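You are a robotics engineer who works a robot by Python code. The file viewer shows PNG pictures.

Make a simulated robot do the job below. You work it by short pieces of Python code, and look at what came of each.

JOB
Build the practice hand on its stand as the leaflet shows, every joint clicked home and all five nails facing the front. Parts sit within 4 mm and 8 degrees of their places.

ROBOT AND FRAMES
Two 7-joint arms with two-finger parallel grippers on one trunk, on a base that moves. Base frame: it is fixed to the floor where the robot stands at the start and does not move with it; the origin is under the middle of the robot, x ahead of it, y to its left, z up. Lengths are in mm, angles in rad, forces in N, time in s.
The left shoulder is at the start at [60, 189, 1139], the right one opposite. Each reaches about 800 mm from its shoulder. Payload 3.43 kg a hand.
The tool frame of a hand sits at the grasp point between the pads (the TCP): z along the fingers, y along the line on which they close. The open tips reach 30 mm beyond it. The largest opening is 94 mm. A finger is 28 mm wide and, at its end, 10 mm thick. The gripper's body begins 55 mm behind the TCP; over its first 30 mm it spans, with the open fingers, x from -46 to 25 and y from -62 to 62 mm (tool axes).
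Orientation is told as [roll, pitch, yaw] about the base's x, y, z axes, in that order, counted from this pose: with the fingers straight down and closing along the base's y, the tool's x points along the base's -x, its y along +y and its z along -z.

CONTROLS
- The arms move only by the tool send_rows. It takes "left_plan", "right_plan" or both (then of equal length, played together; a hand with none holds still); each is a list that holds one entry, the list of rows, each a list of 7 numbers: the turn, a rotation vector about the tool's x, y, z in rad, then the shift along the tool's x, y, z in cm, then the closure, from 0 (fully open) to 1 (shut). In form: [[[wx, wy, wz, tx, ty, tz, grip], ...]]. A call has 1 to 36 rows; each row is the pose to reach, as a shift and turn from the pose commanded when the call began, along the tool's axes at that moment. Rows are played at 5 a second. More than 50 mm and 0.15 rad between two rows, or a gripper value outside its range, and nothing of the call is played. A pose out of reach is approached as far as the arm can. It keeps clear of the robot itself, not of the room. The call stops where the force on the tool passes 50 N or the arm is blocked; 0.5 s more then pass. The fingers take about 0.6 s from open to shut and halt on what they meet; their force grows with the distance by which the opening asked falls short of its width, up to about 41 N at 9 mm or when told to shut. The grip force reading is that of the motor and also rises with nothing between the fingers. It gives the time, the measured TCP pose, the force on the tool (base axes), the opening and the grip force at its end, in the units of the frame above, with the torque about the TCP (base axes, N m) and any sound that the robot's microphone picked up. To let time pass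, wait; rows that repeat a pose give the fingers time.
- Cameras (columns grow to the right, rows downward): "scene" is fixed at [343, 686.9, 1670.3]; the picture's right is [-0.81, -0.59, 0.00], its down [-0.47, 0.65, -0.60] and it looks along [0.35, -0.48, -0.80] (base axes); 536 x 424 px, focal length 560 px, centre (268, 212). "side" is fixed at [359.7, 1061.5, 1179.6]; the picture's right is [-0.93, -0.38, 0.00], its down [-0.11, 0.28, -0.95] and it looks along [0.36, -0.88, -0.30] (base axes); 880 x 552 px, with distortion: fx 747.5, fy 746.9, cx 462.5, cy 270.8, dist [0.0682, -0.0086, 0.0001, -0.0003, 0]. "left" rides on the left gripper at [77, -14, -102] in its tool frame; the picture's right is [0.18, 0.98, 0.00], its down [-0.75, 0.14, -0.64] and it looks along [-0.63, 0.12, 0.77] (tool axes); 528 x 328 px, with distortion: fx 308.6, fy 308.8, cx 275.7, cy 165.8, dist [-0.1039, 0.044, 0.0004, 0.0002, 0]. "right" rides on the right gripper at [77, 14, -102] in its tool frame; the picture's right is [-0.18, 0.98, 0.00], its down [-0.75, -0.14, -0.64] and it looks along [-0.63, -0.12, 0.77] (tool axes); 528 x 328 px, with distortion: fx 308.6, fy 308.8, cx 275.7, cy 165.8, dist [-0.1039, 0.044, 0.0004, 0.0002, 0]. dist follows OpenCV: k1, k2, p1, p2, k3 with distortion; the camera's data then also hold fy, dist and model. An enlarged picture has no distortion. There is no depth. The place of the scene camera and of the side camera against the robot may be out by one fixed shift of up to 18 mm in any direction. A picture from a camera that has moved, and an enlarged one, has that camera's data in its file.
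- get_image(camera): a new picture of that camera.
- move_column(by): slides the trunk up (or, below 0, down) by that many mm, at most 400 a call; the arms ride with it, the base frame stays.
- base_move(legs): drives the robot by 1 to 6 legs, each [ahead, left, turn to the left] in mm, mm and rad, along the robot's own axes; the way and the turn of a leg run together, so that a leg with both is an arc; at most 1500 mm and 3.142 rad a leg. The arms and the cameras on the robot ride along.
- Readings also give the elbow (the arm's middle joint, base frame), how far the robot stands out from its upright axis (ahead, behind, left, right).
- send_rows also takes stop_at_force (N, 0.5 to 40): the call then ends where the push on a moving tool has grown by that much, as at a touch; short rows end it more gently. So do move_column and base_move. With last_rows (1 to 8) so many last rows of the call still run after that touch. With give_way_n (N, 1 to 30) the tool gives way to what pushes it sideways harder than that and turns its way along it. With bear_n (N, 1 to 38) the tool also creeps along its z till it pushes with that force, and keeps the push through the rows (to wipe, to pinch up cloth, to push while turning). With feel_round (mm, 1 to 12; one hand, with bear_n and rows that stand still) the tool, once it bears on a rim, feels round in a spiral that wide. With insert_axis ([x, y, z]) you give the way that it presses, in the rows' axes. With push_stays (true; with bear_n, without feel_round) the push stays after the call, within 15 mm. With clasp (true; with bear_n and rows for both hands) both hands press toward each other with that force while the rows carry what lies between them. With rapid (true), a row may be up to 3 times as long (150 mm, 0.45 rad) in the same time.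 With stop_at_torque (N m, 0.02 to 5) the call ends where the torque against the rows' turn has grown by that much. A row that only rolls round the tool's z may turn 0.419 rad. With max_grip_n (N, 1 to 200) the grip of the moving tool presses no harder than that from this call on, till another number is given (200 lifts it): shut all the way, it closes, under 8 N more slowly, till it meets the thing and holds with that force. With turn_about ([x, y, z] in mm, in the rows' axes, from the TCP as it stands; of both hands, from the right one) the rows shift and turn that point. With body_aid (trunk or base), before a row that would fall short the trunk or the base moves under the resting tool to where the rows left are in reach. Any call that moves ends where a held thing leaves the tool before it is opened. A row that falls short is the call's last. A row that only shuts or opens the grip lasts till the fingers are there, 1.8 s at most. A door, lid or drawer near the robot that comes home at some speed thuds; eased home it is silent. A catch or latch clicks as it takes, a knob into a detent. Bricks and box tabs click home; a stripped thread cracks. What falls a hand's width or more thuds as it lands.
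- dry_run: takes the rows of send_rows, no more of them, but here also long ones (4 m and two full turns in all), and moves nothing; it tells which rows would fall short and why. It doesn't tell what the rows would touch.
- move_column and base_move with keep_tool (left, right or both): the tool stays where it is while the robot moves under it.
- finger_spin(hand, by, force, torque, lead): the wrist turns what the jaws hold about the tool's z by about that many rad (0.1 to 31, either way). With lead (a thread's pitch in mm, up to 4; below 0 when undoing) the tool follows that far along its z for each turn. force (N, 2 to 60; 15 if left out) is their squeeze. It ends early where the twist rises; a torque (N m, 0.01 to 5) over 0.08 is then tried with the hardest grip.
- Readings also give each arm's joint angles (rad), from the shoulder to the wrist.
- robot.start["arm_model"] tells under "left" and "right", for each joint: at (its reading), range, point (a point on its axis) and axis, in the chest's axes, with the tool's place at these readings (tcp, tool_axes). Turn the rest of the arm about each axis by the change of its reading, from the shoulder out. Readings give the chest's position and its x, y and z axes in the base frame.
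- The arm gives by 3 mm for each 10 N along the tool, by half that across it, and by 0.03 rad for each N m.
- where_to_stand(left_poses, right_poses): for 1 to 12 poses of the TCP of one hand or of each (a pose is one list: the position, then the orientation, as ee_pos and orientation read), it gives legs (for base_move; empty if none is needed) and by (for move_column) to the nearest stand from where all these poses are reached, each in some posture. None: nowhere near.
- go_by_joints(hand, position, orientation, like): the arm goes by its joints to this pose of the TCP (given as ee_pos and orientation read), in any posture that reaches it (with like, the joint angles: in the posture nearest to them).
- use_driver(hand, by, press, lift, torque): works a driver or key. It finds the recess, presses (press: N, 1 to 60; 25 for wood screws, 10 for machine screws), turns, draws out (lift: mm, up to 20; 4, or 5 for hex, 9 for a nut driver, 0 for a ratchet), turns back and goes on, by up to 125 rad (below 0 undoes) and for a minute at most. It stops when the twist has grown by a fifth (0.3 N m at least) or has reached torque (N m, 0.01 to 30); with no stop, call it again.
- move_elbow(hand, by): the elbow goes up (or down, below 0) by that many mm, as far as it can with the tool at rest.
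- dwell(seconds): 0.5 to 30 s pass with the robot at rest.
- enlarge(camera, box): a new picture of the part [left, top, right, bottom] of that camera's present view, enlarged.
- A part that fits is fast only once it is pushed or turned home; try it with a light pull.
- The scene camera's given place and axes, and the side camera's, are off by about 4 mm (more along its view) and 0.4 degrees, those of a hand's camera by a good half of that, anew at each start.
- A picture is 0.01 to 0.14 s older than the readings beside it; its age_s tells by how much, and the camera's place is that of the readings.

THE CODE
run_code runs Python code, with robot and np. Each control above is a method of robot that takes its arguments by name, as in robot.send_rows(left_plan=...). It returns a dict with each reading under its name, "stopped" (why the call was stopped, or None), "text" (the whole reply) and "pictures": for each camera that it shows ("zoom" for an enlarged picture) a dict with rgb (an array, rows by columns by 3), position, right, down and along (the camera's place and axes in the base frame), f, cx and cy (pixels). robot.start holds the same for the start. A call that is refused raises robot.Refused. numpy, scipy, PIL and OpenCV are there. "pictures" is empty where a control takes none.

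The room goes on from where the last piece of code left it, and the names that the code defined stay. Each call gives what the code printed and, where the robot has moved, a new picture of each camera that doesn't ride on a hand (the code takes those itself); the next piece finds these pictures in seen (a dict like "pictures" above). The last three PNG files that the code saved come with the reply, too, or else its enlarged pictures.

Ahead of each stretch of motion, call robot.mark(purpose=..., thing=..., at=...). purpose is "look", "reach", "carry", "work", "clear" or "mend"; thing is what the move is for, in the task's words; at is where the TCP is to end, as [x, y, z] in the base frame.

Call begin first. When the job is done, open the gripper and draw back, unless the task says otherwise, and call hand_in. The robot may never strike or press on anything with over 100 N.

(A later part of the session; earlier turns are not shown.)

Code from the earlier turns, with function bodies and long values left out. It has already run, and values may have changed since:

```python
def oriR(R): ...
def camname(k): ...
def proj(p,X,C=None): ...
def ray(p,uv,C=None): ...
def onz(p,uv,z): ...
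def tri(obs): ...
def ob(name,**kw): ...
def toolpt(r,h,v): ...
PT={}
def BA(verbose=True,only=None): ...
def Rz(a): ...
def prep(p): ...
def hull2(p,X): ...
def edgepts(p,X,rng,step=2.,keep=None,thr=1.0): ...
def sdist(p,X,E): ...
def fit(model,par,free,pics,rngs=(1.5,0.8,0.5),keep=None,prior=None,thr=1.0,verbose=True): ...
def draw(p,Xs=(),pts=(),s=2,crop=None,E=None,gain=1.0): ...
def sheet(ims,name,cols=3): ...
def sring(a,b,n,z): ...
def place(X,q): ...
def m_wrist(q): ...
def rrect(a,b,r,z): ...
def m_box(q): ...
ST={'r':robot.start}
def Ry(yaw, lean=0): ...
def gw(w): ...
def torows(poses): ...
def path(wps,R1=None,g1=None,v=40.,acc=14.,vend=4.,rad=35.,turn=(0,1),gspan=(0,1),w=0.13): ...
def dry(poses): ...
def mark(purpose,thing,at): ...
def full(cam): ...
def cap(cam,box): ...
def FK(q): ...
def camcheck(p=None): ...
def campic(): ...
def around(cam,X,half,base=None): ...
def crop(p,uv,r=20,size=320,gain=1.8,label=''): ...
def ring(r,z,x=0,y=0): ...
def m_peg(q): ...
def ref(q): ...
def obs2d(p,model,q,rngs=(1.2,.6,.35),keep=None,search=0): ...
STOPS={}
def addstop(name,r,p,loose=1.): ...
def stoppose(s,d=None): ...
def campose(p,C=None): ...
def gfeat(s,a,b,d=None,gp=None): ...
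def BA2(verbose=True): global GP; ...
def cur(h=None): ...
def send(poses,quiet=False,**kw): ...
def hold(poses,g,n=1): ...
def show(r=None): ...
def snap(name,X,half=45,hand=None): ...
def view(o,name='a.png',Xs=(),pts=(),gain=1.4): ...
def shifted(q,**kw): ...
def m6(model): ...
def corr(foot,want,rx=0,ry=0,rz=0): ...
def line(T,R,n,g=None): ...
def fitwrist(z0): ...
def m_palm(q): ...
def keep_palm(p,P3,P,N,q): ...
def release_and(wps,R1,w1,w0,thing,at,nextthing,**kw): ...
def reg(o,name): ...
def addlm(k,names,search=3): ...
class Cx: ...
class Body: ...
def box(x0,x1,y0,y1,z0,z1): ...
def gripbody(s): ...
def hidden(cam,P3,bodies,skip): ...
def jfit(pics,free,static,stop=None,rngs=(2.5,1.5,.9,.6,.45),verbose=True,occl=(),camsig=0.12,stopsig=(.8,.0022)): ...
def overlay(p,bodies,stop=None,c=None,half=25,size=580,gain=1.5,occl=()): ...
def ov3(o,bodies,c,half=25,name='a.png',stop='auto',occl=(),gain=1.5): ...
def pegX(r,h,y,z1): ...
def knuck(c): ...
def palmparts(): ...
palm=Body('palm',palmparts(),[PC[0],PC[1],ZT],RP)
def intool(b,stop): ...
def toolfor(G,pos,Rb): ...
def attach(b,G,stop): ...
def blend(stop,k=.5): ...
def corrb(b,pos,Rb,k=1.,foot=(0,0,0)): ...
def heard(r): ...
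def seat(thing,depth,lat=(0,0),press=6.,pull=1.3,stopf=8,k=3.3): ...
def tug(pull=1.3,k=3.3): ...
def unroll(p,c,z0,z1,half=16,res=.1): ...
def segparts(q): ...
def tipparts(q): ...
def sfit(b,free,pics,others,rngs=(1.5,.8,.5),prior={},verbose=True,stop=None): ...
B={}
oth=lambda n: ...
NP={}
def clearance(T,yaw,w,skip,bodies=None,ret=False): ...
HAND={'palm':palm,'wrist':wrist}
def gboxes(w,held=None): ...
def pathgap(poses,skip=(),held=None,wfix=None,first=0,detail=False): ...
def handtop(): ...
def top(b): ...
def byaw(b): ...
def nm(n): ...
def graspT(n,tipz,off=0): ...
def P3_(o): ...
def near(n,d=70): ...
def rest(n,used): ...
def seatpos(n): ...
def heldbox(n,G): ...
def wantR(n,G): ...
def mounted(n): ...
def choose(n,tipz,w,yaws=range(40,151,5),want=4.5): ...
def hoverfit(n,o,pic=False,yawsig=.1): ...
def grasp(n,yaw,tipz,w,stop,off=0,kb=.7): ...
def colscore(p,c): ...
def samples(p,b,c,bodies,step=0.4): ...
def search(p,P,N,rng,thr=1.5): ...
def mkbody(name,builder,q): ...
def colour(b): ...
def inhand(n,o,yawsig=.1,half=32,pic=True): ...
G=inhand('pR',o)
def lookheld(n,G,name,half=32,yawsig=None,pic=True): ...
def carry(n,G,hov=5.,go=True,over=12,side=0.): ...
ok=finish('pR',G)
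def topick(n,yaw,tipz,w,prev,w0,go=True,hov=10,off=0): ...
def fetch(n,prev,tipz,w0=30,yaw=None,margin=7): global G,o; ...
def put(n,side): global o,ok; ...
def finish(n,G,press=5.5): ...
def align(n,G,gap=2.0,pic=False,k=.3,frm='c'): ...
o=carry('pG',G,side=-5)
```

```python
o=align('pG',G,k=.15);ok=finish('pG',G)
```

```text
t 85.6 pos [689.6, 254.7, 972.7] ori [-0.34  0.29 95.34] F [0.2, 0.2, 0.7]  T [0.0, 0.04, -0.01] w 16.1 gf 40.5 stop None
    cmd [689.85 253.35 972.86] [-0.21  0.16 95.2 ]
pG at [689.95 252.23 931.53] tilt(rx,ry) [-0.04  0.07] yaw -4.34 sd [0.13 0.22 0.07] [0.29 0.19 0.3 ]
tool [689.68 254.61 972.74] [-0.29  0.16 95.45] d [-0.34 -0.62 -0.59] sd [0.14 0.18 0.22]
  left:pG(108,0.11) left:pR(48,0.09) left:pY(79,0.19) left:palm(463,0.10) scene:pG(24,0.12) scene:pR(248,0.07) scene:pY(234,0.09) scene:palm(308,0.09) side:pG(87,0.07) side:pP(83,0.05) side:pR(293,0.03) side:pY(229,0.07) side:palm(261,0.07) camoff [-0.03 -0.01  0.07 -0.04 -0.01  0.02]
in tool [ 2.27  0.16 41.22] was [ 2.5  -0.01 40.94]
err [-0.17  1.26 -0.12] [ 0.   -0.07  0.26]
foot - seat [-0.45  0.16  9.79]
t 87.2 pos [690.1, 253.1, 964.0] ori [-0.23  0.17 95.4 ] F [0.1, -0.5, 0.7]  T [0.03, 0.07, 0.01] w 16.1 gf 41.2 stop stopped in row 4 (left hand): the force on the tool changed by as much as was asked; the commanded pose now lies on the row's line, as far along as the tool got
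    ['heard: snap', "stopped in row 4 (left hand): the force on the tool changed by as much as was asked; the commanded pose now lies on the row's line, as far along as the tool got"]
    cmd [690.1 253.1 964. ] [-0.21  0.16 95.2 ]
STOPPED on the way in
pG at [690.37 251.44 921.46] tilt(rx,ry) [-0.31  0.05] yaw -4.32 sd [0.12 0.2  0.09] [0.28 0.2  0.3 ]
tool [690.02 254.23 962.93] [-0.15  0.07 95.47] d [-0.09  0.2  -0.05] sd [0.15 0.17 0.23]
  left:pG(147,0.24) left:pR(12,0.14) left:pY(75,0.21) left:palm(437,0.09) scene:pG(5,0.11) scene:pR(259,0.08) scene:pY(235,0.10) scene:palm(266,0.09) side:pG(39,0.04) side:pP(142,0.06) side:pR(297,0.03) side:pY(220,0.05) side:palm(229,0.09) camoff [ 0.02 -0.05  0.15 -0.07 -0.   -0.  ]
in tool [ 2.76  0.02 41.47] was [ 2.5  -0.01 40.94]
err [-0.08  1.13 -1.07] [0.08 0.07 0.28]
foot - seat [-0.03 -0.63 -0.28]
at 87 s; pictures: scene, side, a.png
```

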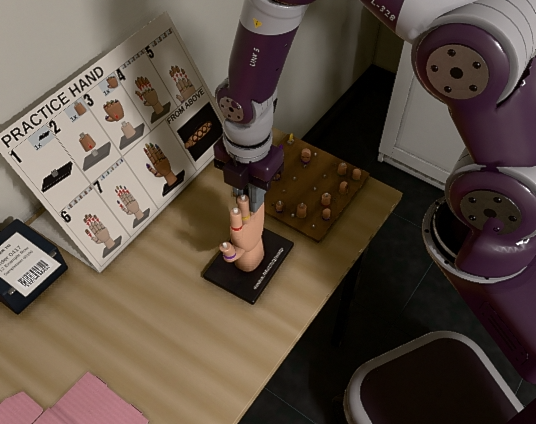

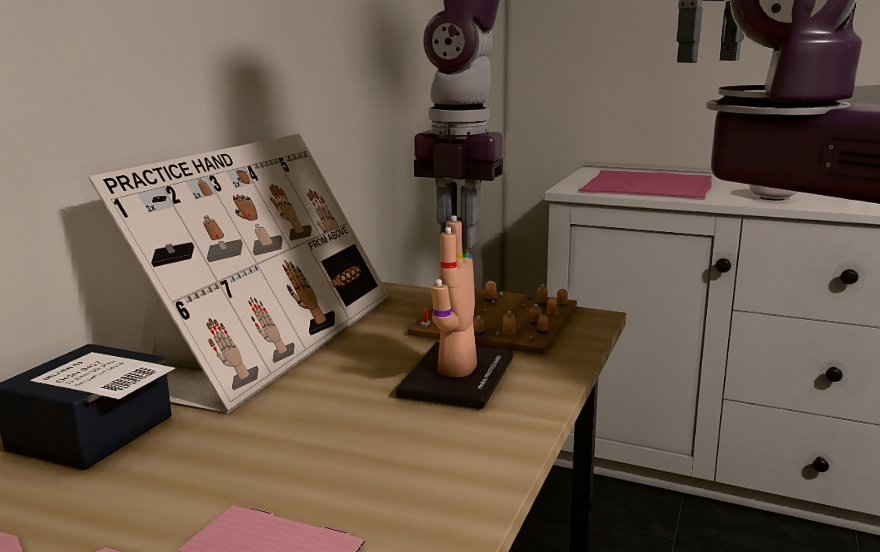

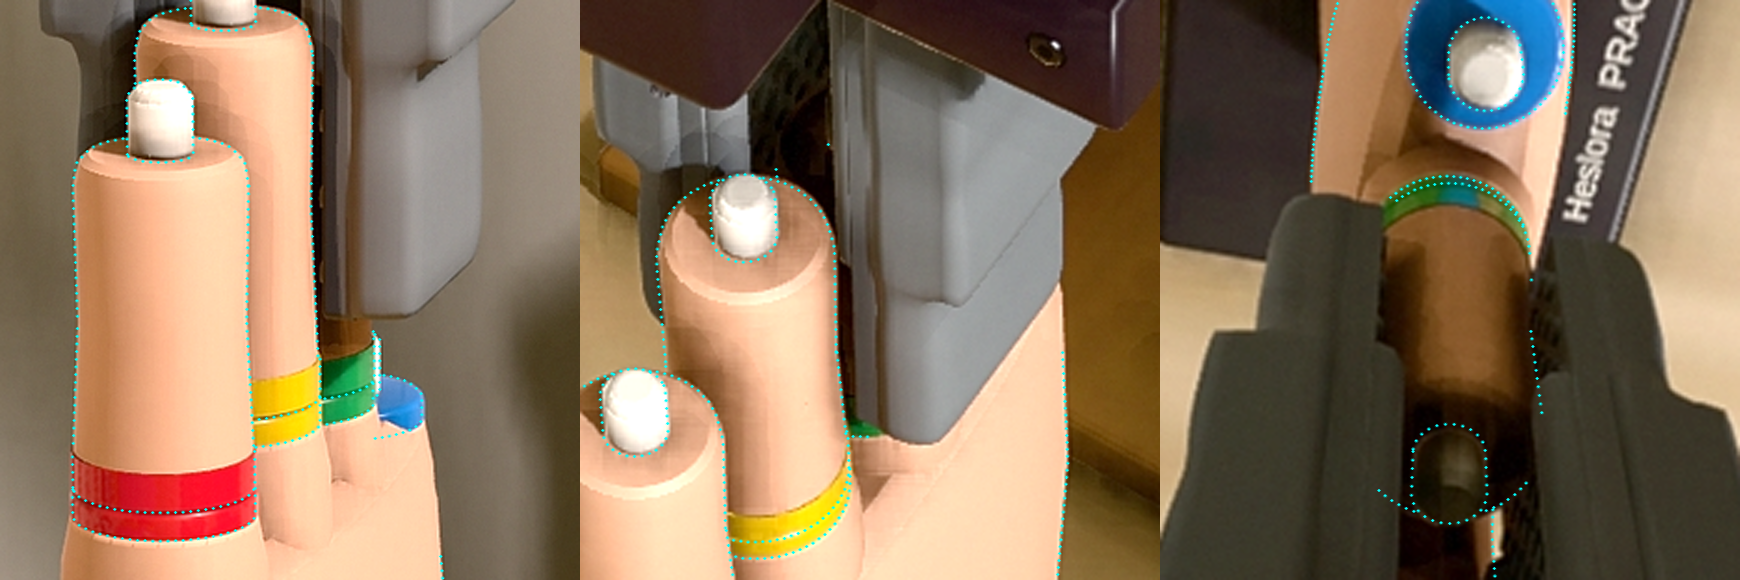

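```python
def tug(pull=.8,k=2.75):
    t3,R=cur();g=ST['g'];f=ST['r']['left_wrist_force'][2];up=f/k+pull+0.6
    r=send([(t3+[0,0,d],R,g) for d in((up*.6,up,up) if up>3 else (up,up))])
    if -2.5<r['left_wrist_force'][2]: r=send([(cur()[0]+[0,0,.8],R,g)]*2)
    ok=r['left_wrist_force'][2]<-2.0;print('pull',r['left_wrist_force'][2],'holds' if ok else 'unclear');return ok
def seat(thing,depth,lat=(0,0),press=5.,pull=.8,stopf=8,k=2.75):
    t,R=cur();g=ST['g'];t1=t+[lat[0],lat[1],0];mark('work',thing,t1-[0,0,depth]);z0=stoppose(STOPS[list(STOPS)[-1]])[0][2]
    n=max(int(np.ceil((depth-1)/3.5)),1);ds=[0.6]+list(np.linspace(0.6,depth+.3,n+1)[1:])
    r=send([(t1-[0,0,d],R,g) for d in ds],stop_at_force=stopf);snap_=heard(r)
    if r['stopped'] and not snap_ and z0-r['left_ee_pos'][2]<depth-2.5: print('STOPPED on the way in');return False
    if not snap_:
        t2=cur()[0]
        r=send([(t2-[0,0,d],R,g) for d in np.linspace(0,press,4)[1:]],stop_at_force=30);snap_+=heard(r)
        if not snap_: print('no snap');return False
    return tug(pull,k)
def finish(n,G,press=5.):
    b=B[n];f,pt=seatpos(n);e=b.t-f
    if np.linalg.norm(e[:2])>1.5: print('too far off');return False
    ok=seat(nm(n),e[2],lat=-.8*e[:2],press=press)
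    o=lookheld(n,G,'i'+n);return ok
def grasp(n,yaw,tipz,w,stop,off=0,kb=.6,bias=-1.5):
    """bias: the tool's offset along the hand's row (its -x) from the part's axis"""
    blend(stop,kb);R1=Ry(yaw);T=graspT(n,tipz,off)-R1[:,0]*bias;t,R=cur();cl=clearance(T,yaw,w,[n]);print('clear',cl)
    mark('reach',nm(n),T)
    P=path([np.array([T[0],T[1],t[2]-min(10,(t[2]-T[2])*.35)]),T],R1,gw(w),v=15,acc=6,vend=1.5,rad=6,turn=(0,.4),gspan=(0,.3))
    send(P)
    b=B[n];o=snap('d'+n,b.W([0,0,20]),40,hand=(b.W([0,0,20]),50));st=near(n)+[b]
    jfit([o['left']],[],st,'d'+n,occl=rest('x',st),verbose=False,rngs=(2,1.2,.7,.5));ta,Ra=stoppose(STOPS['d'+n]);e=Ra.T@(ta-T);print('at grasp, tool off by',e)
    if e[0]<-2.2+bias*.3 or e[0]>3.5 or abs(e[1])>2.2 or e[2]<-2.2 or e[2]>max(2.5,tipz-4):
        send(line(cur()[0]-.7*(ta-T),cur()[1],2))
    send([(*cur(),1.0)])
    o=snap('g'+n,b.W([0,0,20]),40,hand=(b.W([0,0,20]),40));return o
ok=tug()
if ok:
    mounted('pG');fetch('pB','pG',8,w0=28)
```

```text
t 87.7 pos [690.2, 253.1, 964.0] ori [-0.23  0.17 95.4 ] F [-0.6, 0.0, -2.9]  T [0.07, 0.1, 0.04] w 16.1 gf 40.9 stop None
    cmd [690.1  253.1  965.65] [-0.21  0.16 95.2 ]
pull -2.9 holds
pB [(40, 3.4), (45, 3.4), (50, 3.4), (55, 3.4), (60, 3.5), (65, 3.5), (70, 3.5), (75, 3.4), (80, 3.4), (85, 3.4), (90, 3.3), (95, 2.4), (100, 2.9), (105, 3.2), (110, 3.4), (115, 3.6), (120, 3.7), (125, 3.7), (130, 3.6), (135, 3.5), (140, 3.3), (145, 3.2), (150, 3.2)]
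gaps 4.8pG 4.8pG 6.9pY 19.9pG 34.0pG 55.6pG 67.9palm 87.1palm 74.7pB 50.5pB 31.1pB 18.9pB 14.2pB
13 rows, gap 4.8
t 88.3 pos [691.0, 253.5, 963.8] ori [-0.11  0.17 95.4 ] F [-0.3, -0.2, -0.4] [-0.26, -0.06, -1.02] T [0.01, 0.01, -0.04] w 28.2 gf 0.0 stop None
    cmd [690.06 253.67 965.04] [-0.21  0.16 95.2 ]
t 91.4 pos [766.6, 73.1, 846.6] ori [ -0.23   0.06 115.22] F [0.0, -0.7, 0.1]  T [-0.03, 0.0, -0.01] w 25.1 gf 0.1 stop None
    cmd [765.42  71.02 847.87] [  0.   0. 115.]
pB at [765.54  71.03 771.45] tilt(rx,ry) [ 0. -0.] yaw 0.00 sd [0.14 0.15 0.05] [0.05 0.05 0.1 ]
tool [767.25  72.36 846.42] [ -0.21  -0.02 115.22] d [-0.16 -0.28 -0.05] sd [0.25 0.28 0.46]
  left:pB(247,0.05) scene:pB(246,0.08) camoff [ 0.    0.    0.   -0.01 -0.01  0.  ]
moved [0.12 0.01 0.  ]
err [ 1.83  1.34 -1.45] [ 0.11 -0.18  0.22]
clear (3.5, 'nB')
t 92.6 pos [764.8, 68.2, 809.4] ori [ -0.23   0.06 115.22] F [0.0, -0.6, 0.4]  T [-0.01, 0.01, -0.03] w 25.1 gf 0.0 stop None
    cmd [766.18  69.67 809.45] [  0.   0. 115.]
at grasp, tool off by [ 0.79  1.24 -0.52]
t 93.2 pos [764.7, 68.9, 810.3] ori [ -0.23   0.   115.22] F [-0.6, 0.3, 0.4] [0.01, 0.32, -0.08] T [0.0, -0.01, 0.03] w 14.8 gf 41.1 stop None
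    cmd [766.18  69.67 809.45] [  0.   0. 115.]
Traceback (most recent call last):
  File "code57", line 36, in <module>
    mounted('pG');fetch('pB','pG',8,w0=28)
                  ~~~~~^^^^^^^^^^^^^^^^^^^
  File "code52", line 20, in fetch
    o=grasp(n,yw,tipz,w,'k'+n);G=inhand(n,o);blend('g'+n,.4)
                                 ~~~~~~^^^^^
  File "code49", line 32, in inhand
    b=B[n];st=near(n);jfit(P3_(o),[],st,'g'+n,occl=rest('x',st),verbose=False)
                      ~~~~^^^^^^^^^^^^^^^^^^^^^^^^^^^^^^^^^^^^^^^^^^^^^^^^^^^^
  File "code34", line 74, in jfit
    J=np.concatenate(J);e=np.concatenate(e);wt=np.concatenate(wt);x=np.zeros(n)
ValueError: need at least one array to concatenate
at 93 s; pictures: scene, side, 274_zoom.png, 275_zoom.png, 276_zoom.png
```

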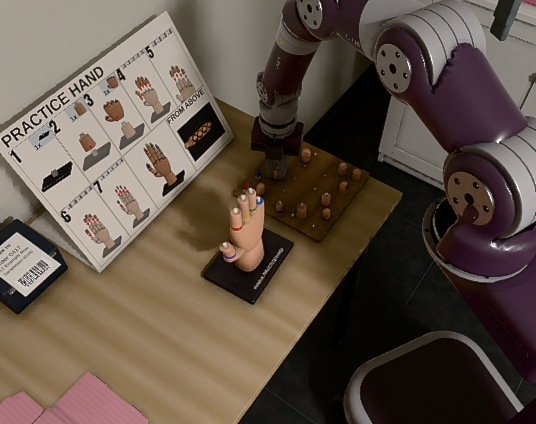

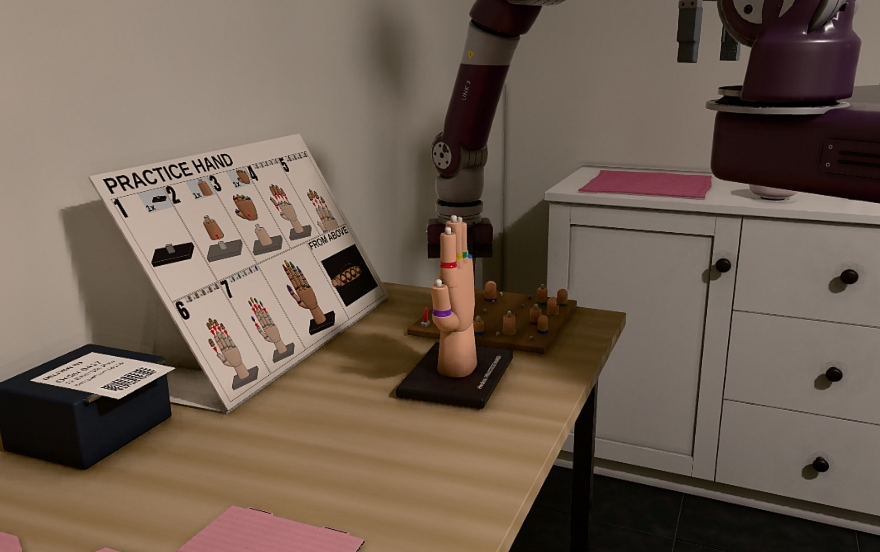

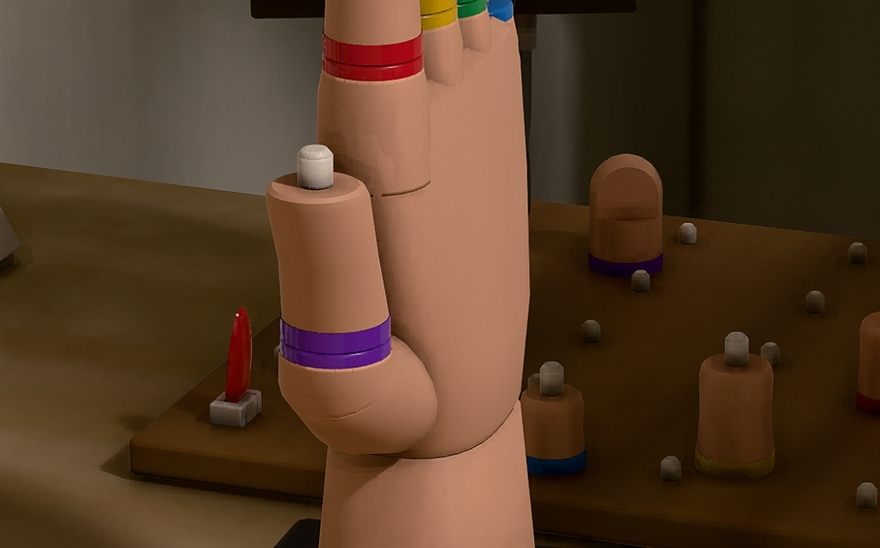

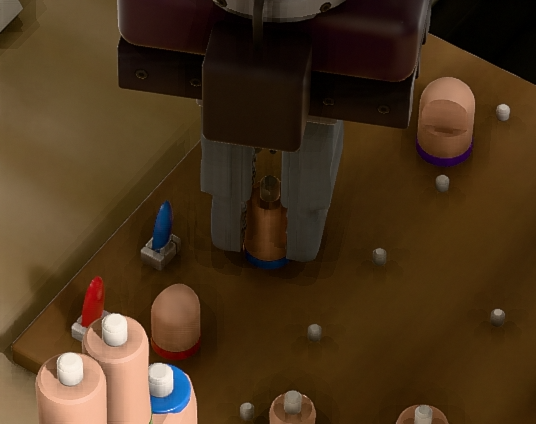

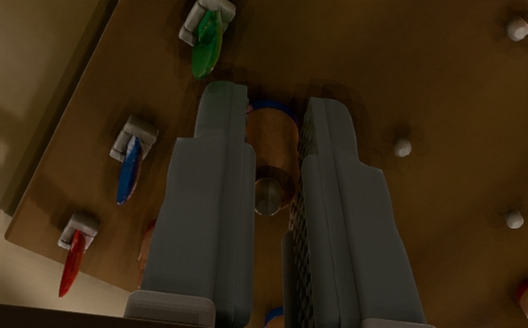

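```python
E0={'e1':(2,4),'e2':(1,4),'e4':(1,1),'e5':(1,0),'e6':(2,1),'e7':(2,0)}
A_=np.array([[1,i,j] for i,j in E0.values()],float);cf=np.linalg.lstsq(A_,np.array([PT[k] for k in E0]),rcond=None)[0];print(cf,A_@cf-np.array([PT[k] for k in E0]))
grid=[np.array([1,i,j])@cf for i in range(3) for j in range(5)]
pegs=Body('pegs',[Cx(m_peg(dict(x=g_[0],y=g_[1],z1=np.mean([PT[k][2] for k in E0]),r=2.45,h=4.9,c=1.2))) for g_ in grid],[0,0,0])
def near(n,d=75): return [b for k,b in B.items() if k!=n and k[0] in 'pm' and np.linalg.norm(b.t-B[n].t)<d]+[pegs]
G=inhand('pB',o);blend('gpB',.4)
NPICS=[]
for k in('nR','nB','nG'):
    p=around('left',NP[k]-[0,0,14],22,o['full']);p['stop']='gpB';NPICS.append(p)
sheet([draw(p,s=1.15,gain=2.2) for p in NPICS],'b.png')
```

```text
[[637.33 -32.12 776.49]
 [ 47.97   1.21   0.03]
 [ -1.13  40.98  -0.01]] [[-0.01  0.11  0.04]
 [ 0.03 -0.12 -0.04]
 [-0.03 -0.01 -0.  ]
 [-0.01  0.14  0.05]
 [-0.06  0.07  0.02]
 [ 0.07 -0.18 -0.06]]
pB at [765.29  70.44 770.83] tilt(rx,ry) [0.05 0.18] yaw 0.00 sd [0.13 0.11 0.14] [0.2  0.23 0.1 ]
tool [765.91  68.65 809.06] [ -0.27   0.02 115.25] d [ 0.48 -0.51 -0.84] sd [0.2  0.18 0.31]
  left:pB(121,0.06) left:pegs(91,0.23) scene:pB(119,0.08) scene:pegs(270,0.11) side:pegs(365,0.07) camoff [-0.05 -0.04 -0.11  0.06  0.    0.03]
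in tool [-1.9  -0.02 38.23] tilt [ 0.14 -0.41]
err [-0.27 -1.02 -0.39] [ 0.1  -0.25  0.25]
at 93 s; pictures: a.png, b.png
```

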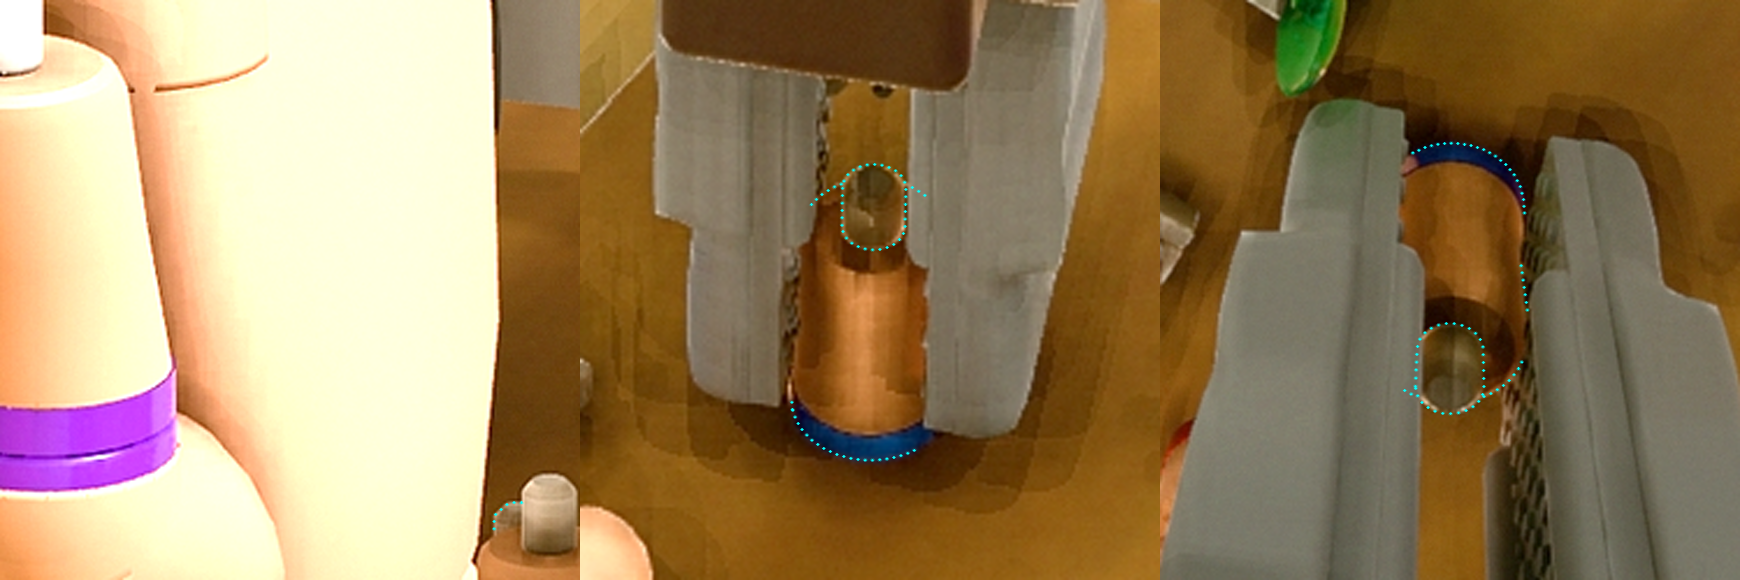

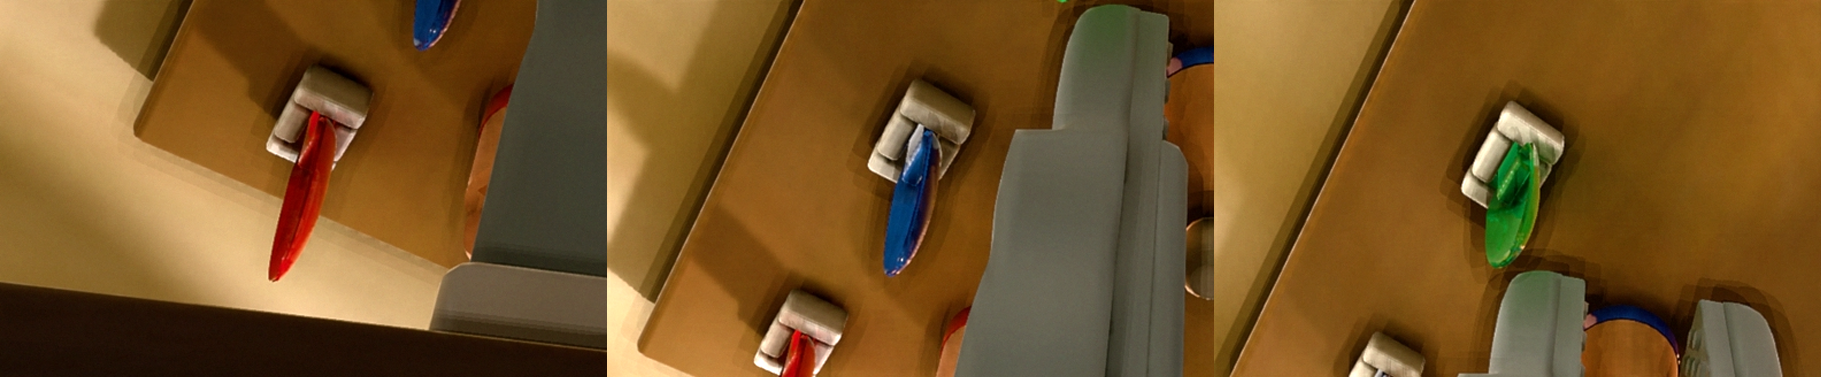

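```python
put('pB',-3)
```

```text
gaps 6.5nG 6.5nG 12.6nG 36.9nG 64.6nB 79.9palm 56.0palm 41.2palm 25.1pG 8.9pG 5.6pG 4.9palm
12 rows 4.9
t 96.0 pos [693.5, 226.4, 964.0] ori [-0.46  0.23 95.05] F [0.6, -1.2, -0.1]  T [-0.02, 0.04, 0.0] w 14.8 gf 40.6 stop None
    cmd [692.53 225.39 964.36] [-0.41  0.14 95.2 ]
pB at [693.22 229.02 926.03] tilt(rx,ry) [-0.11  0.06] yaw -20.12 sd [0.13 0.15 0.09] [0.28 0.25 0.3 ]
tool [692.86 227.03 964.61] [-0.36  0.16 95.16] d [0.04 0.31 0.19] sd [0.17 0.27 0.32]
  left:pB(87,0.15) left:pG(86,0.16) left:pY(18,0.30) left:palm(172,0.12) scene:pB(47,0.05) scene:pG(202,0.07) scene:pR(221,0.09) scene:pY(235,0.07) scene:palm(244,0.09) side:pB(62,0.15) side:pG(147,0.07) side:pP(82,0.06) side:pR(291,0.04) side:pY(220,0.08) side:palm(215,0.08) camoff [-0.04 -0.03  0.07 -0.08  0.   -0.01]
in tool [-2.06 -0.3  38.57] was [-1.9  -0.02 38.23]
err [0.33 1.63 0.25] [-0.03  0.04 -0.03]
foot - seat [ 0.83 -1.19 12.2 ]
t 96.9 pos [691.3, 227.9, 964.4] ori [-0.46  0.23 95.05] F [0.0, 0.9, 0.8]  T [-0.02, 0.02, -0.01] w 14.8 gf 41.0 stop None
    cmd [691.78 227.03 961.52] [-0.44  0.09 95.2 ]
pB at [691.83 230.06 924.79] tilt(rx,ry) [-0.16  0.06] yaw -20.14 sd [0.12 0.16 0.08] [0.28 0.22 0.3 ]
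tool [691.54 228.12 963.48] [-0.36  0.12 95.14] d [-0.58  0.04 -0.03] sd [0.16 0.26 0.33]
  left:pB(88,0.16) left:pG(85,0.15) left:pY(16,0.41) left:palm(192,0.15) scene:pB(44,0.06) scene:pG(202,0.07) scene:pR(224,0.09) scene:pY(232,0.06) scene:palm(265,0.11) side:pB(68,0.07) side:pG(146,0.08) side:pP(118,0.05) side:pR(295,0.04) side:pY(222,0.08) side:palm(222,0.08) camoff [-0.03 -0.01  0.07 -0.1  -0.01 -0.  ]
in tool [-1.99 -0.22 38.69] was [-1.9  -0.02 38.23]
err [-0.24  1.09  1.96] [-0.04  0.08 -0.06]
foot - seat [-0.56 -0.15 10.96]
t 98.2 pos [692.6, 227.7, 954.2] ori [-0.34  0.11 95.  ] F [-2.3, 0.0, 5.1]  T [0.01, 0.11, 0.0] w 14.8 gf 41.3 stop None
    ['heard: snap']
    cmd [692.22 227.15 950.26] [-0.44  0.09 95.2 ]
t 98.8 pos [692.5, 228.1, 954.4] ori [-0.17  0.23 95.23] F [-1.6, -1.9, -4.4]  T [-0.15, 0.0, 0.06] w 14.8 gf 41.3 stop None
    cmd [692.22 227.15 953.52] [-0.44  0.09 95.2 ]
pull -4.4 holds
pB at [692.2  230.04 913.66] tilt(rx,ry) [-0.31  0.31] yaw -19.99 sd [0.11 0.17 0.11] [0.28 0.23 0.3 ]
tool [692.33 228.01 952.78] [-0.18  0.27 95.27] d [-0.01 -0.05 -0.82] sd [0.18 0.29 0.43]
  left:pB(98,0.11) left:pG(45,0.25) left:palm(145,0.10) scene:pB(35,0.12) scene:pG(191,0.08) scene:pR(251,0.09) scene:pY(235,0.07) scene:palm(291,0.10) side:pB(39,0.12) side:pG(155,0.11) side:pP(152,0.06) side:pR(297,0.04) side:pY(220,0.08) side:palm(198,0.09) camoff [-0.23  0.07 -0.19  0.03  0.    0.01]
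in tool [-2.22  0.07 39.12] was [-1.9  -0.02 38.23]
err [ 0.11  0.86 -0.73] [-0.21  0.24  0.07]
foot - seat [-0.2  -0.17 -0.17]
at 99 s; pictures: scene, side, a.png
```

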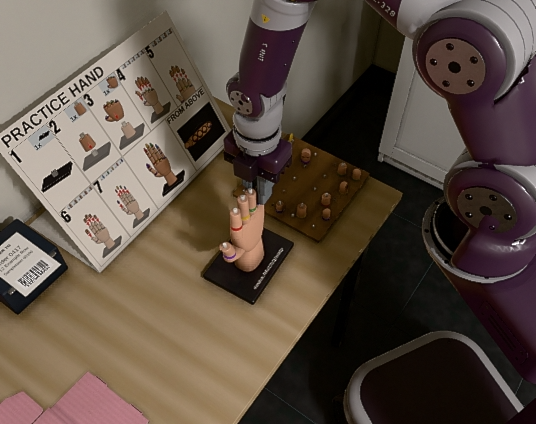

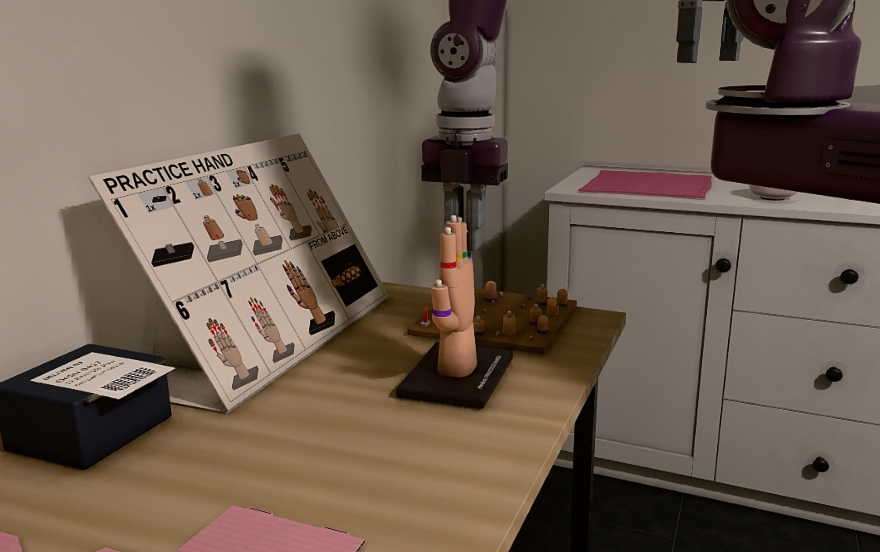

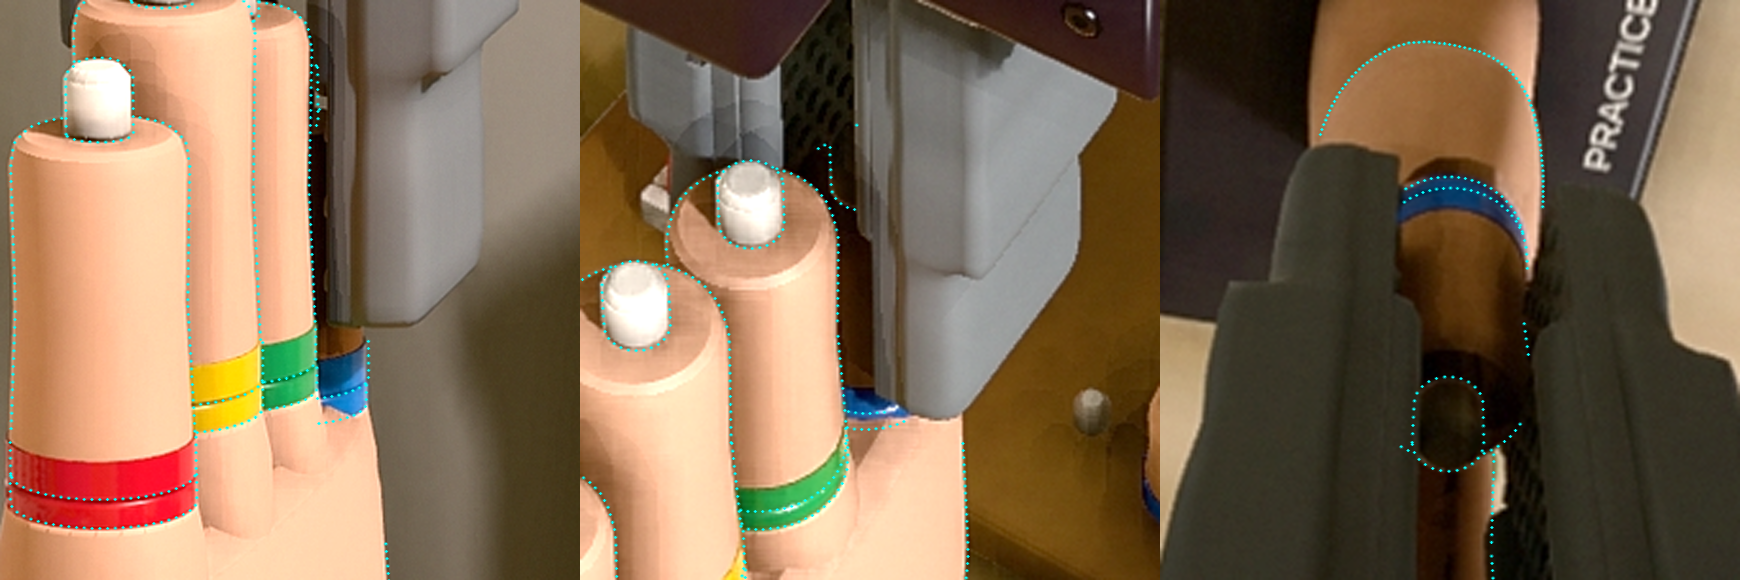

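```python
mounted('pB');fetch('mR','pB',6.5,w0=27)
```

```text
mR [(40, 5.4), (45, 4.9), (50, 4.2), (55, 3.1), (60, 2.1), (65, 1.6), (70, 1.8), (75, 2.9), (80, 4.5), (85, 6.4), (90, 8.2), (95, 9.8), (100, 11.2), (105, 12.3), (110, 13.5), (115, 14.9), (120, 13.8), (125, 12.8), (130, 11.9), (135, 11.5), (140, 11.7), (145, 11.7), (150, 10.4)]
gaps 4.9pB 5.0pB 8.5pG 24.1pG 33.1pB 50.6pB 74.0pB 73.4mY 51.5mR 31.8mR 19.4mR 14.6mR
12 rows, gap 4.9
t 99.8 pos [690.3, 228.2, 953.1] ori [-0.23  0.52 95.45] F [-0.6, 0.8, -0.2] [-0.37, -0.41, -0.11] T [0.01, 0.02, 0.0] w 26.6 gf 0.0 stop None
    cmd [692.28 227.58 953.9 ] [-0.44  0.09 95.2 ]
t 102.6 pos [645.3, 66.5, 842.9] ori [ 0.17  0.06 95.17] F [0.5, 0.0, 0.3]  T [0.0, 0.0, 0.02] w 24.6 gf 0.0 stop None
    cmd [645.95  67.25 840.72] [ 0.  0. 95.]
mR at [645.95  67.27 771.19] tilt(rx,ry) [ 0.   -0.01] yaw 0.00 sd [0.04 0.07 0.04] [0.05 0.05 0.1 ]
tool [646.83  66.2  842.69] [ 0.28 -0.04 95.07] d [ 0.25  0.03 -0.  ] sd [0.17 0.17 0.22]
  left:mR(210,0.10) left:pegs(237,0.11) scene:mR(211,0.11) scene:mY(234,0.05) scene:pegs(283,0.10) side:mR(196,0.05) side:mY(233,0.05) side:pegs(396,0.05) camoff [-0.07 -0.03 -0.05  0.01  0.01  0.  ]
moved [-0.    0.02  0.  ]
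err [ 0.88 -1.05  1.97] [0.01 0.28 0.07]
clear (11.3, 'tB')
t 103.9 pos [645.2, 65.6, 807.4] ori [ 0.06  0.06 95.17] F [0.9, 0.2, -0.2]  T [-0.02, 0.01, -0.04] w 24.6 gf 0.1 stop None
    cmd [646.08  65.78 807.69] [ 0.  0. 95.]
at grasp, tool off by [ 0.6   0.36 -0.36]
t 104.5 pos [645.3, 65.3, 808.1] ori [ 0.17  0.   94.65] F [0.0, -0.6, 0.5] [0.0, -0.26, 0.12] T [0.01, 0.01, 0.02] w 16.3 gf 41.8 stop None
    cmd [646.08  65.78 807.69] [ 0.  0. 95.]
mR at [645.49  67.33 771.39] tilt(rx,ry) [-0.03 -0.34] yaw -0.00 sd [0.12 0.11 0.07] [0.27 0.28 0.1 ]
tool [645.94  65.49 807.52] [ 0.23 -0.1  94.64] d [ 0.4   0.02 -0.29] sd [0.14 0.17 0.21]
  left:mR(129,0.09) left:mY(39,0.10) left:pegs(159,0.07) scene:mR(117,0.12) scene:mY(235,0.05) scene:pegs(200,0.12) side:mR(149,0.14) side:mY(227,0.04) side:pegs(302,0.06) camoff [-0.08  0.01 -0.07 -0.01  0.01  0.01]
in tool [-1.82  0.16 36.13] tilt [-0.16  0.56]
err [-0.14 -0.29 -0.17] [ 0.08  0.23 -0.36]
at 105 s; pictures: scene, side, a.png
```

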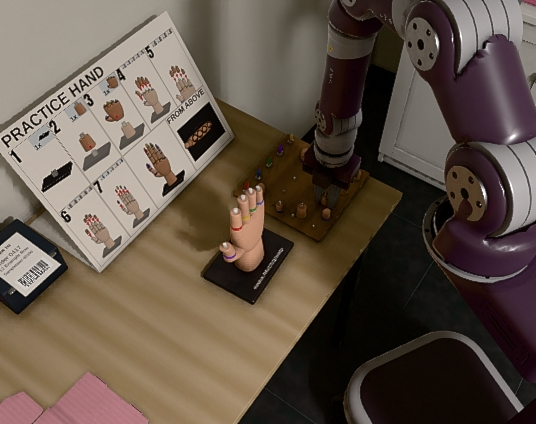

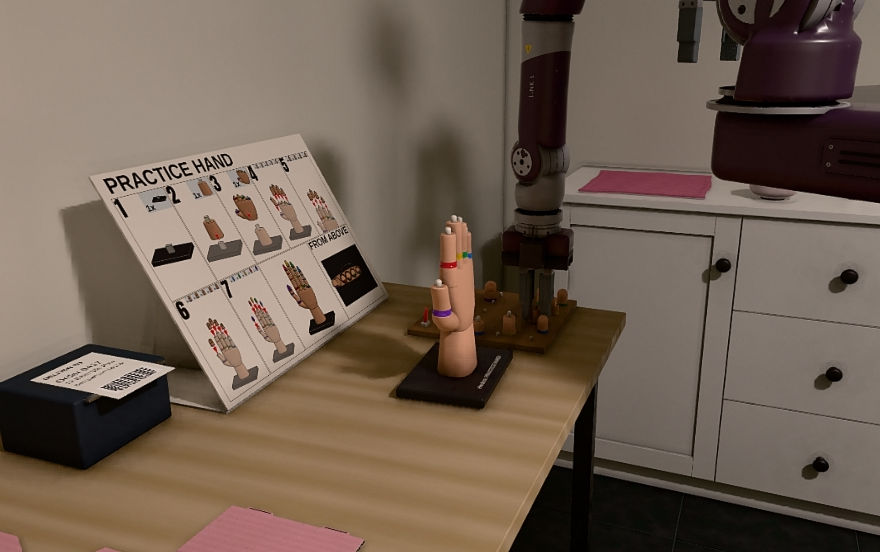

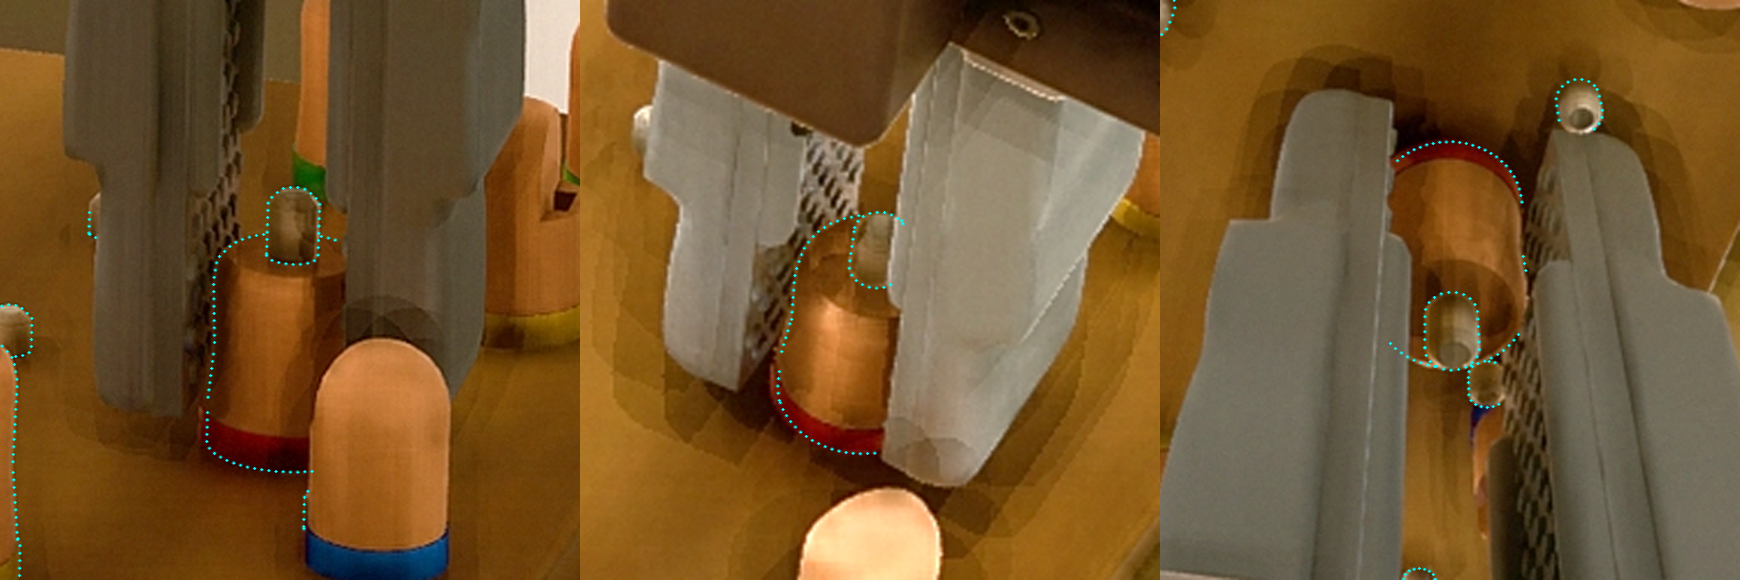

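```python
b=B['mR'];st=near('mR')
jfit(P3_(o),[(b,[1,1,.5,3,3,.1])],st,'gmR',occl=rest('mR',st),rngs=(1.5,1.2,.8,.5,.4))
G=intool(b,'gmR');print(G[0],np.degrees(G[1][:2,2]))
ov3(o,[b],b.W([0,0,14]),20,occl=rest('mR',[]),gain=2.4)
```

```text
mR at [646.1   67.29 771.4 ] tilt(rx,ry) [-0.19 -1.84] yaw 0.00 sd [0.11 0.12 0.07] [0.36 0.29 0.1 ]
tool [645.91  65.55 807.48] [ 0.22 -0.09 94.63] d [ 0.38  0.08 -0.33] sd [0.14 0.17 0.22]
  left:mR(137,0.09) left:mY(40,0.09) left:pegs(166,0.08) scene:mR(119,0.14) scene:mY(235,0.05) scene:pegs(200,0.12) side:mR(150,0.07) side:mY(227,0.04) side:pegs(302,0.06) camoff [-0.08  0.01 -0.07 -0.01  0.01  0.01]
[-1.66 -0.47 36.07] [-0.43  2.04]
at 105 s; pictures: a.png
```

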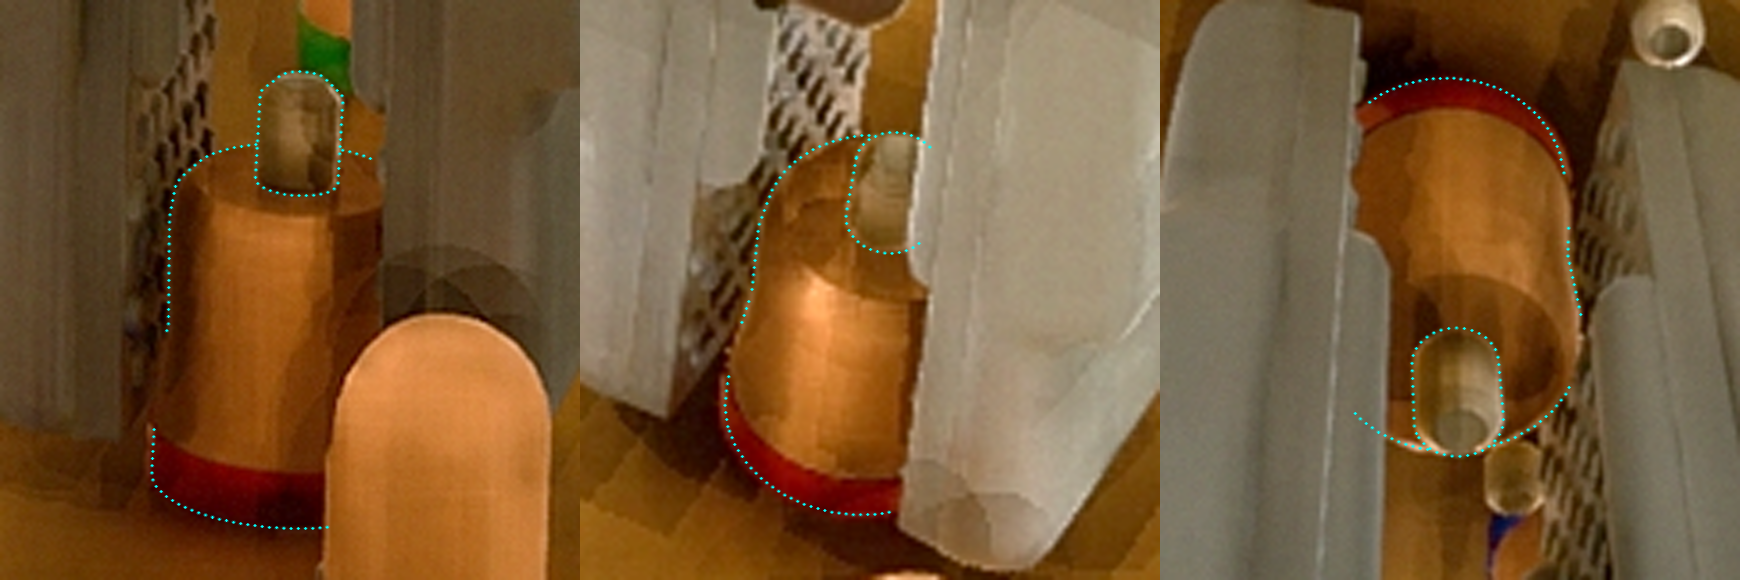

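```python
def lookheld(n,G,name,half=32,yawsig=None,pic=True,tilt=.8):
    b=B[n];c=cur()[0]+cur()[1]@G[0]
    if yawsig is None: yawsig=.3
    o=snap(name,c+[0,0,5],42,hand=(c+[0,-8,8],50));attach(b,G,name)
    st=[x for k,x in HAND.items() if k!='wrist']
    jfit([o['left']],[],st,name,occl=[b],rngs=(2.5,1.5,.8),verbose=False,stopsig=(.9,.0016));attach(b,G,name)
    jfit(P3_(o),[(b,[.8,.8,.8,tilt,tilt,yawsig])],st,name,rngs=(1.4,.9,.6,.4))
    G2=intool(b,name);print('in tool',G2[0],'was',G[0]);blend(name,0)
    f,pt=seatpos(n);print('foot - seat',b.t-f)
    if pic: ov3(o,[b]+st,c+[0,0,8],half,gain=1.6)
    return o
def inhand(n,o,yawsig=.1,half=24,pic=True):
    b=B[n];st=near(n);jfit(P3_(o),[],st,'g'+n,occl=rest('x',st),verbose=False)
    t,R=stoppose(STOPS['g'+n]);l=R.T@(b.W([0,b.q.get('lean',0)/2,0])-t);b.t=b.t-R[:,1]*l[1]
    jfit(P3_(o),[(b,[.8,.8,.3,2,2,yawsig])],st,'g'+n,occl=rest(n,st),rngs=(1.4,1.1,.8,.5,.4))
    G=intool(b,'g'+n);print('in tool',G[0],'tilt',np.degrees(G[1][:2,2]))
    if pic: ov3(o,[b]+st,b.W([0,0,15]),half,occl=rest(n,st),gain=2.2)
    return G
put('mR',1)
```

```text
gaps 11.4tB 13.9tB 19.1tB 37.4tB 61.9mY 80.2pB 68.9pB 52.1pB 44.7pB 32.4pG 21.4pY 18.5pY 14.6pY 10.2pR 4.6pR
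15 rows 4.6
t 108.0 pos [686.3, 296.4, 1006.2] ori [ 1.89 -0.29 95.05] F [-0.6, 0.3, 0.4]  T [0.03, -0.03, -0.03] w 16.3 gf 41.1 stop None
    cmd [ 687.31  295.03 1006.22] [ 2.04 -0.43 95.19]
mR at [685.16 298.41 970.52] tilt(rx,ry) [0.35 0.44] yaw 0.54 sd [0.09 0.11 0.06] [0.34 0.26 0.3 ]
tool [ 686.32  296.44 1006.78] [ 2.05 -0.34 95.13] d [-0.02 -0.28  0.59] sd [0.15 0.17 0.33]
  left:mR(140,0.09) left:pG(162,0.05) left:pP(16,0.12) left:pR(69,0.22) left:pY(211,0.08) left:palm(95,0.24) scene:mR(93,0.12) scene:pB(126,0.09) scene:pG(86,0.06) scene:pR(131,0.06) scene:pY(55,0.10) scene:palm(344,0.08) side:mR(183,0.08) side:pB(108,0.05) side:pG(128,0.05) side:pR(268,0.03) side:pY(126,0.07) side:palm(66,0.09) camoff [-0.03 -0.12  0.03 -0.03 -0.   -0.  ]
in tool [-1.86 -0.32 36.29] was [-1.66 -0.47 36.07]
err [-0.99  1.4   0.57] [-0.09  0.01 -0.06]
foot - seat [-1.26  2.53 12.76]
t 108.7 pos [687.1, 295.2, 1003.5] ori [ 1.89 -0.29 95.05] F [0.6, -0.4, -1.1]  T [0.02, 0.01, -0.01] w 16.3 gf 40.9 stop None
    cmd [ 688.14  293.04 1003.05] [ 1.83 -0.24 95.2 ]
mR at [686.76 296.72 967.32] tilt(rx,ry) [0.5  0.28] yaw 0.49 sd [0.1  0.12 0.06] [0.36 0.27 0.3 ]
tool [ 687.97  294.74 1003.61] [ 2.09 -0.35 95.11] d [ 0.38 -0.52  0.15] sd [0.15 0.17 0.33]
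  left:mR(126,0.10) left:pG(165,0.09) left:pP(10,0.19) left:pR(43,0.34) left:pY(227,0.10) left:palm(115,0.19) scene:mR(87,0.14) scene:pB(120,0.10) scene:pG(74,0.08) scene:pR(126,0.06) scene:pY(55,0.08) scene:palm(350,0.08) side:mR(179,0.06) side:pB(111,0.05) side:pG(125,0.05) side:pR(289,0.03) side:pY(109,0.07) side:palm(77,0.10) camoff [-0.03 -0.11  0.05 -0.02  0.    0.01]
in tool [-1.86 -0.29 36.32] was [-1.66 -0.47 36.07]
err [-0.16  1.7   0.56] [ 0.09  0.26 -0.08]
foot - seat [0.34 0.83 9.56]
t 109.8 pos [686.4, 294.3, 993.5] ori [ 1.78 -0.29 95.17] F [1.3, 0.5, 6.6]  T [-0.02, -0.09, 0.01] w 16.3 gf 40.8 stop None
    ['heard: snap']
    cmd [687.86 292.37 993.19] [ 1.83 -0.24 95.2 ]
t 110.6 pos [686.0, 294.2, 993.7] ori [ 1.78 -0.11 95.11] F [2.8, -0.8, -7.9]  T [-0.06, -0.12, 0.02] w 16.3 gf 40.4 stop None
    cmd [687.86 292.37 996.99] [ 1.83 -0.24 95.2 ]
pull -7.9 holds
mR at [686.45 295.81 957.24] tilt(rx,ry) [-0.27 -0.66] yaw 0.60 sd [0.09 0.11 0.07] [0.36 0.27 0.3 ]
tool [687.25 294.   993.74] [ 1.84 -0.2  95.2 ] d [0.37 0.28 0.01] sd [0.15 0.17 0.33]
  left:mR(121,0.10) left:pG(179,0.07) left:pP(6,0.65) left:pR(23,0.30) left:pY(227,0.10) left:palm(115,0.25) scene:mR(97,0.08) scene:pB(74,0.12) scene:pG(60,0.09) scene:pP(22,0.14) scene:pR(105,0.05) scene:pY(37,0.23) scene:palm(361,0.13) side:mR(156,0.08) side:pB(114,0.05) side:pG(95,0.05) side:pR(209,0.05) side:pY(83,0.05) side:palm(133,0.05) camoff [ 0.19  0.07  0.21 -0.01  0.01 -0.  ]
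in tool [-1.74 -0.55 36.51] was [-1.66 -0.47 36.07]
err [-0.62  1.63 -3.24] [-0.04  0.    0.  ]
foot - seat [ 0.03 -0.08 -0.52]
at 111 s; pictures: scene, side, a.png
```

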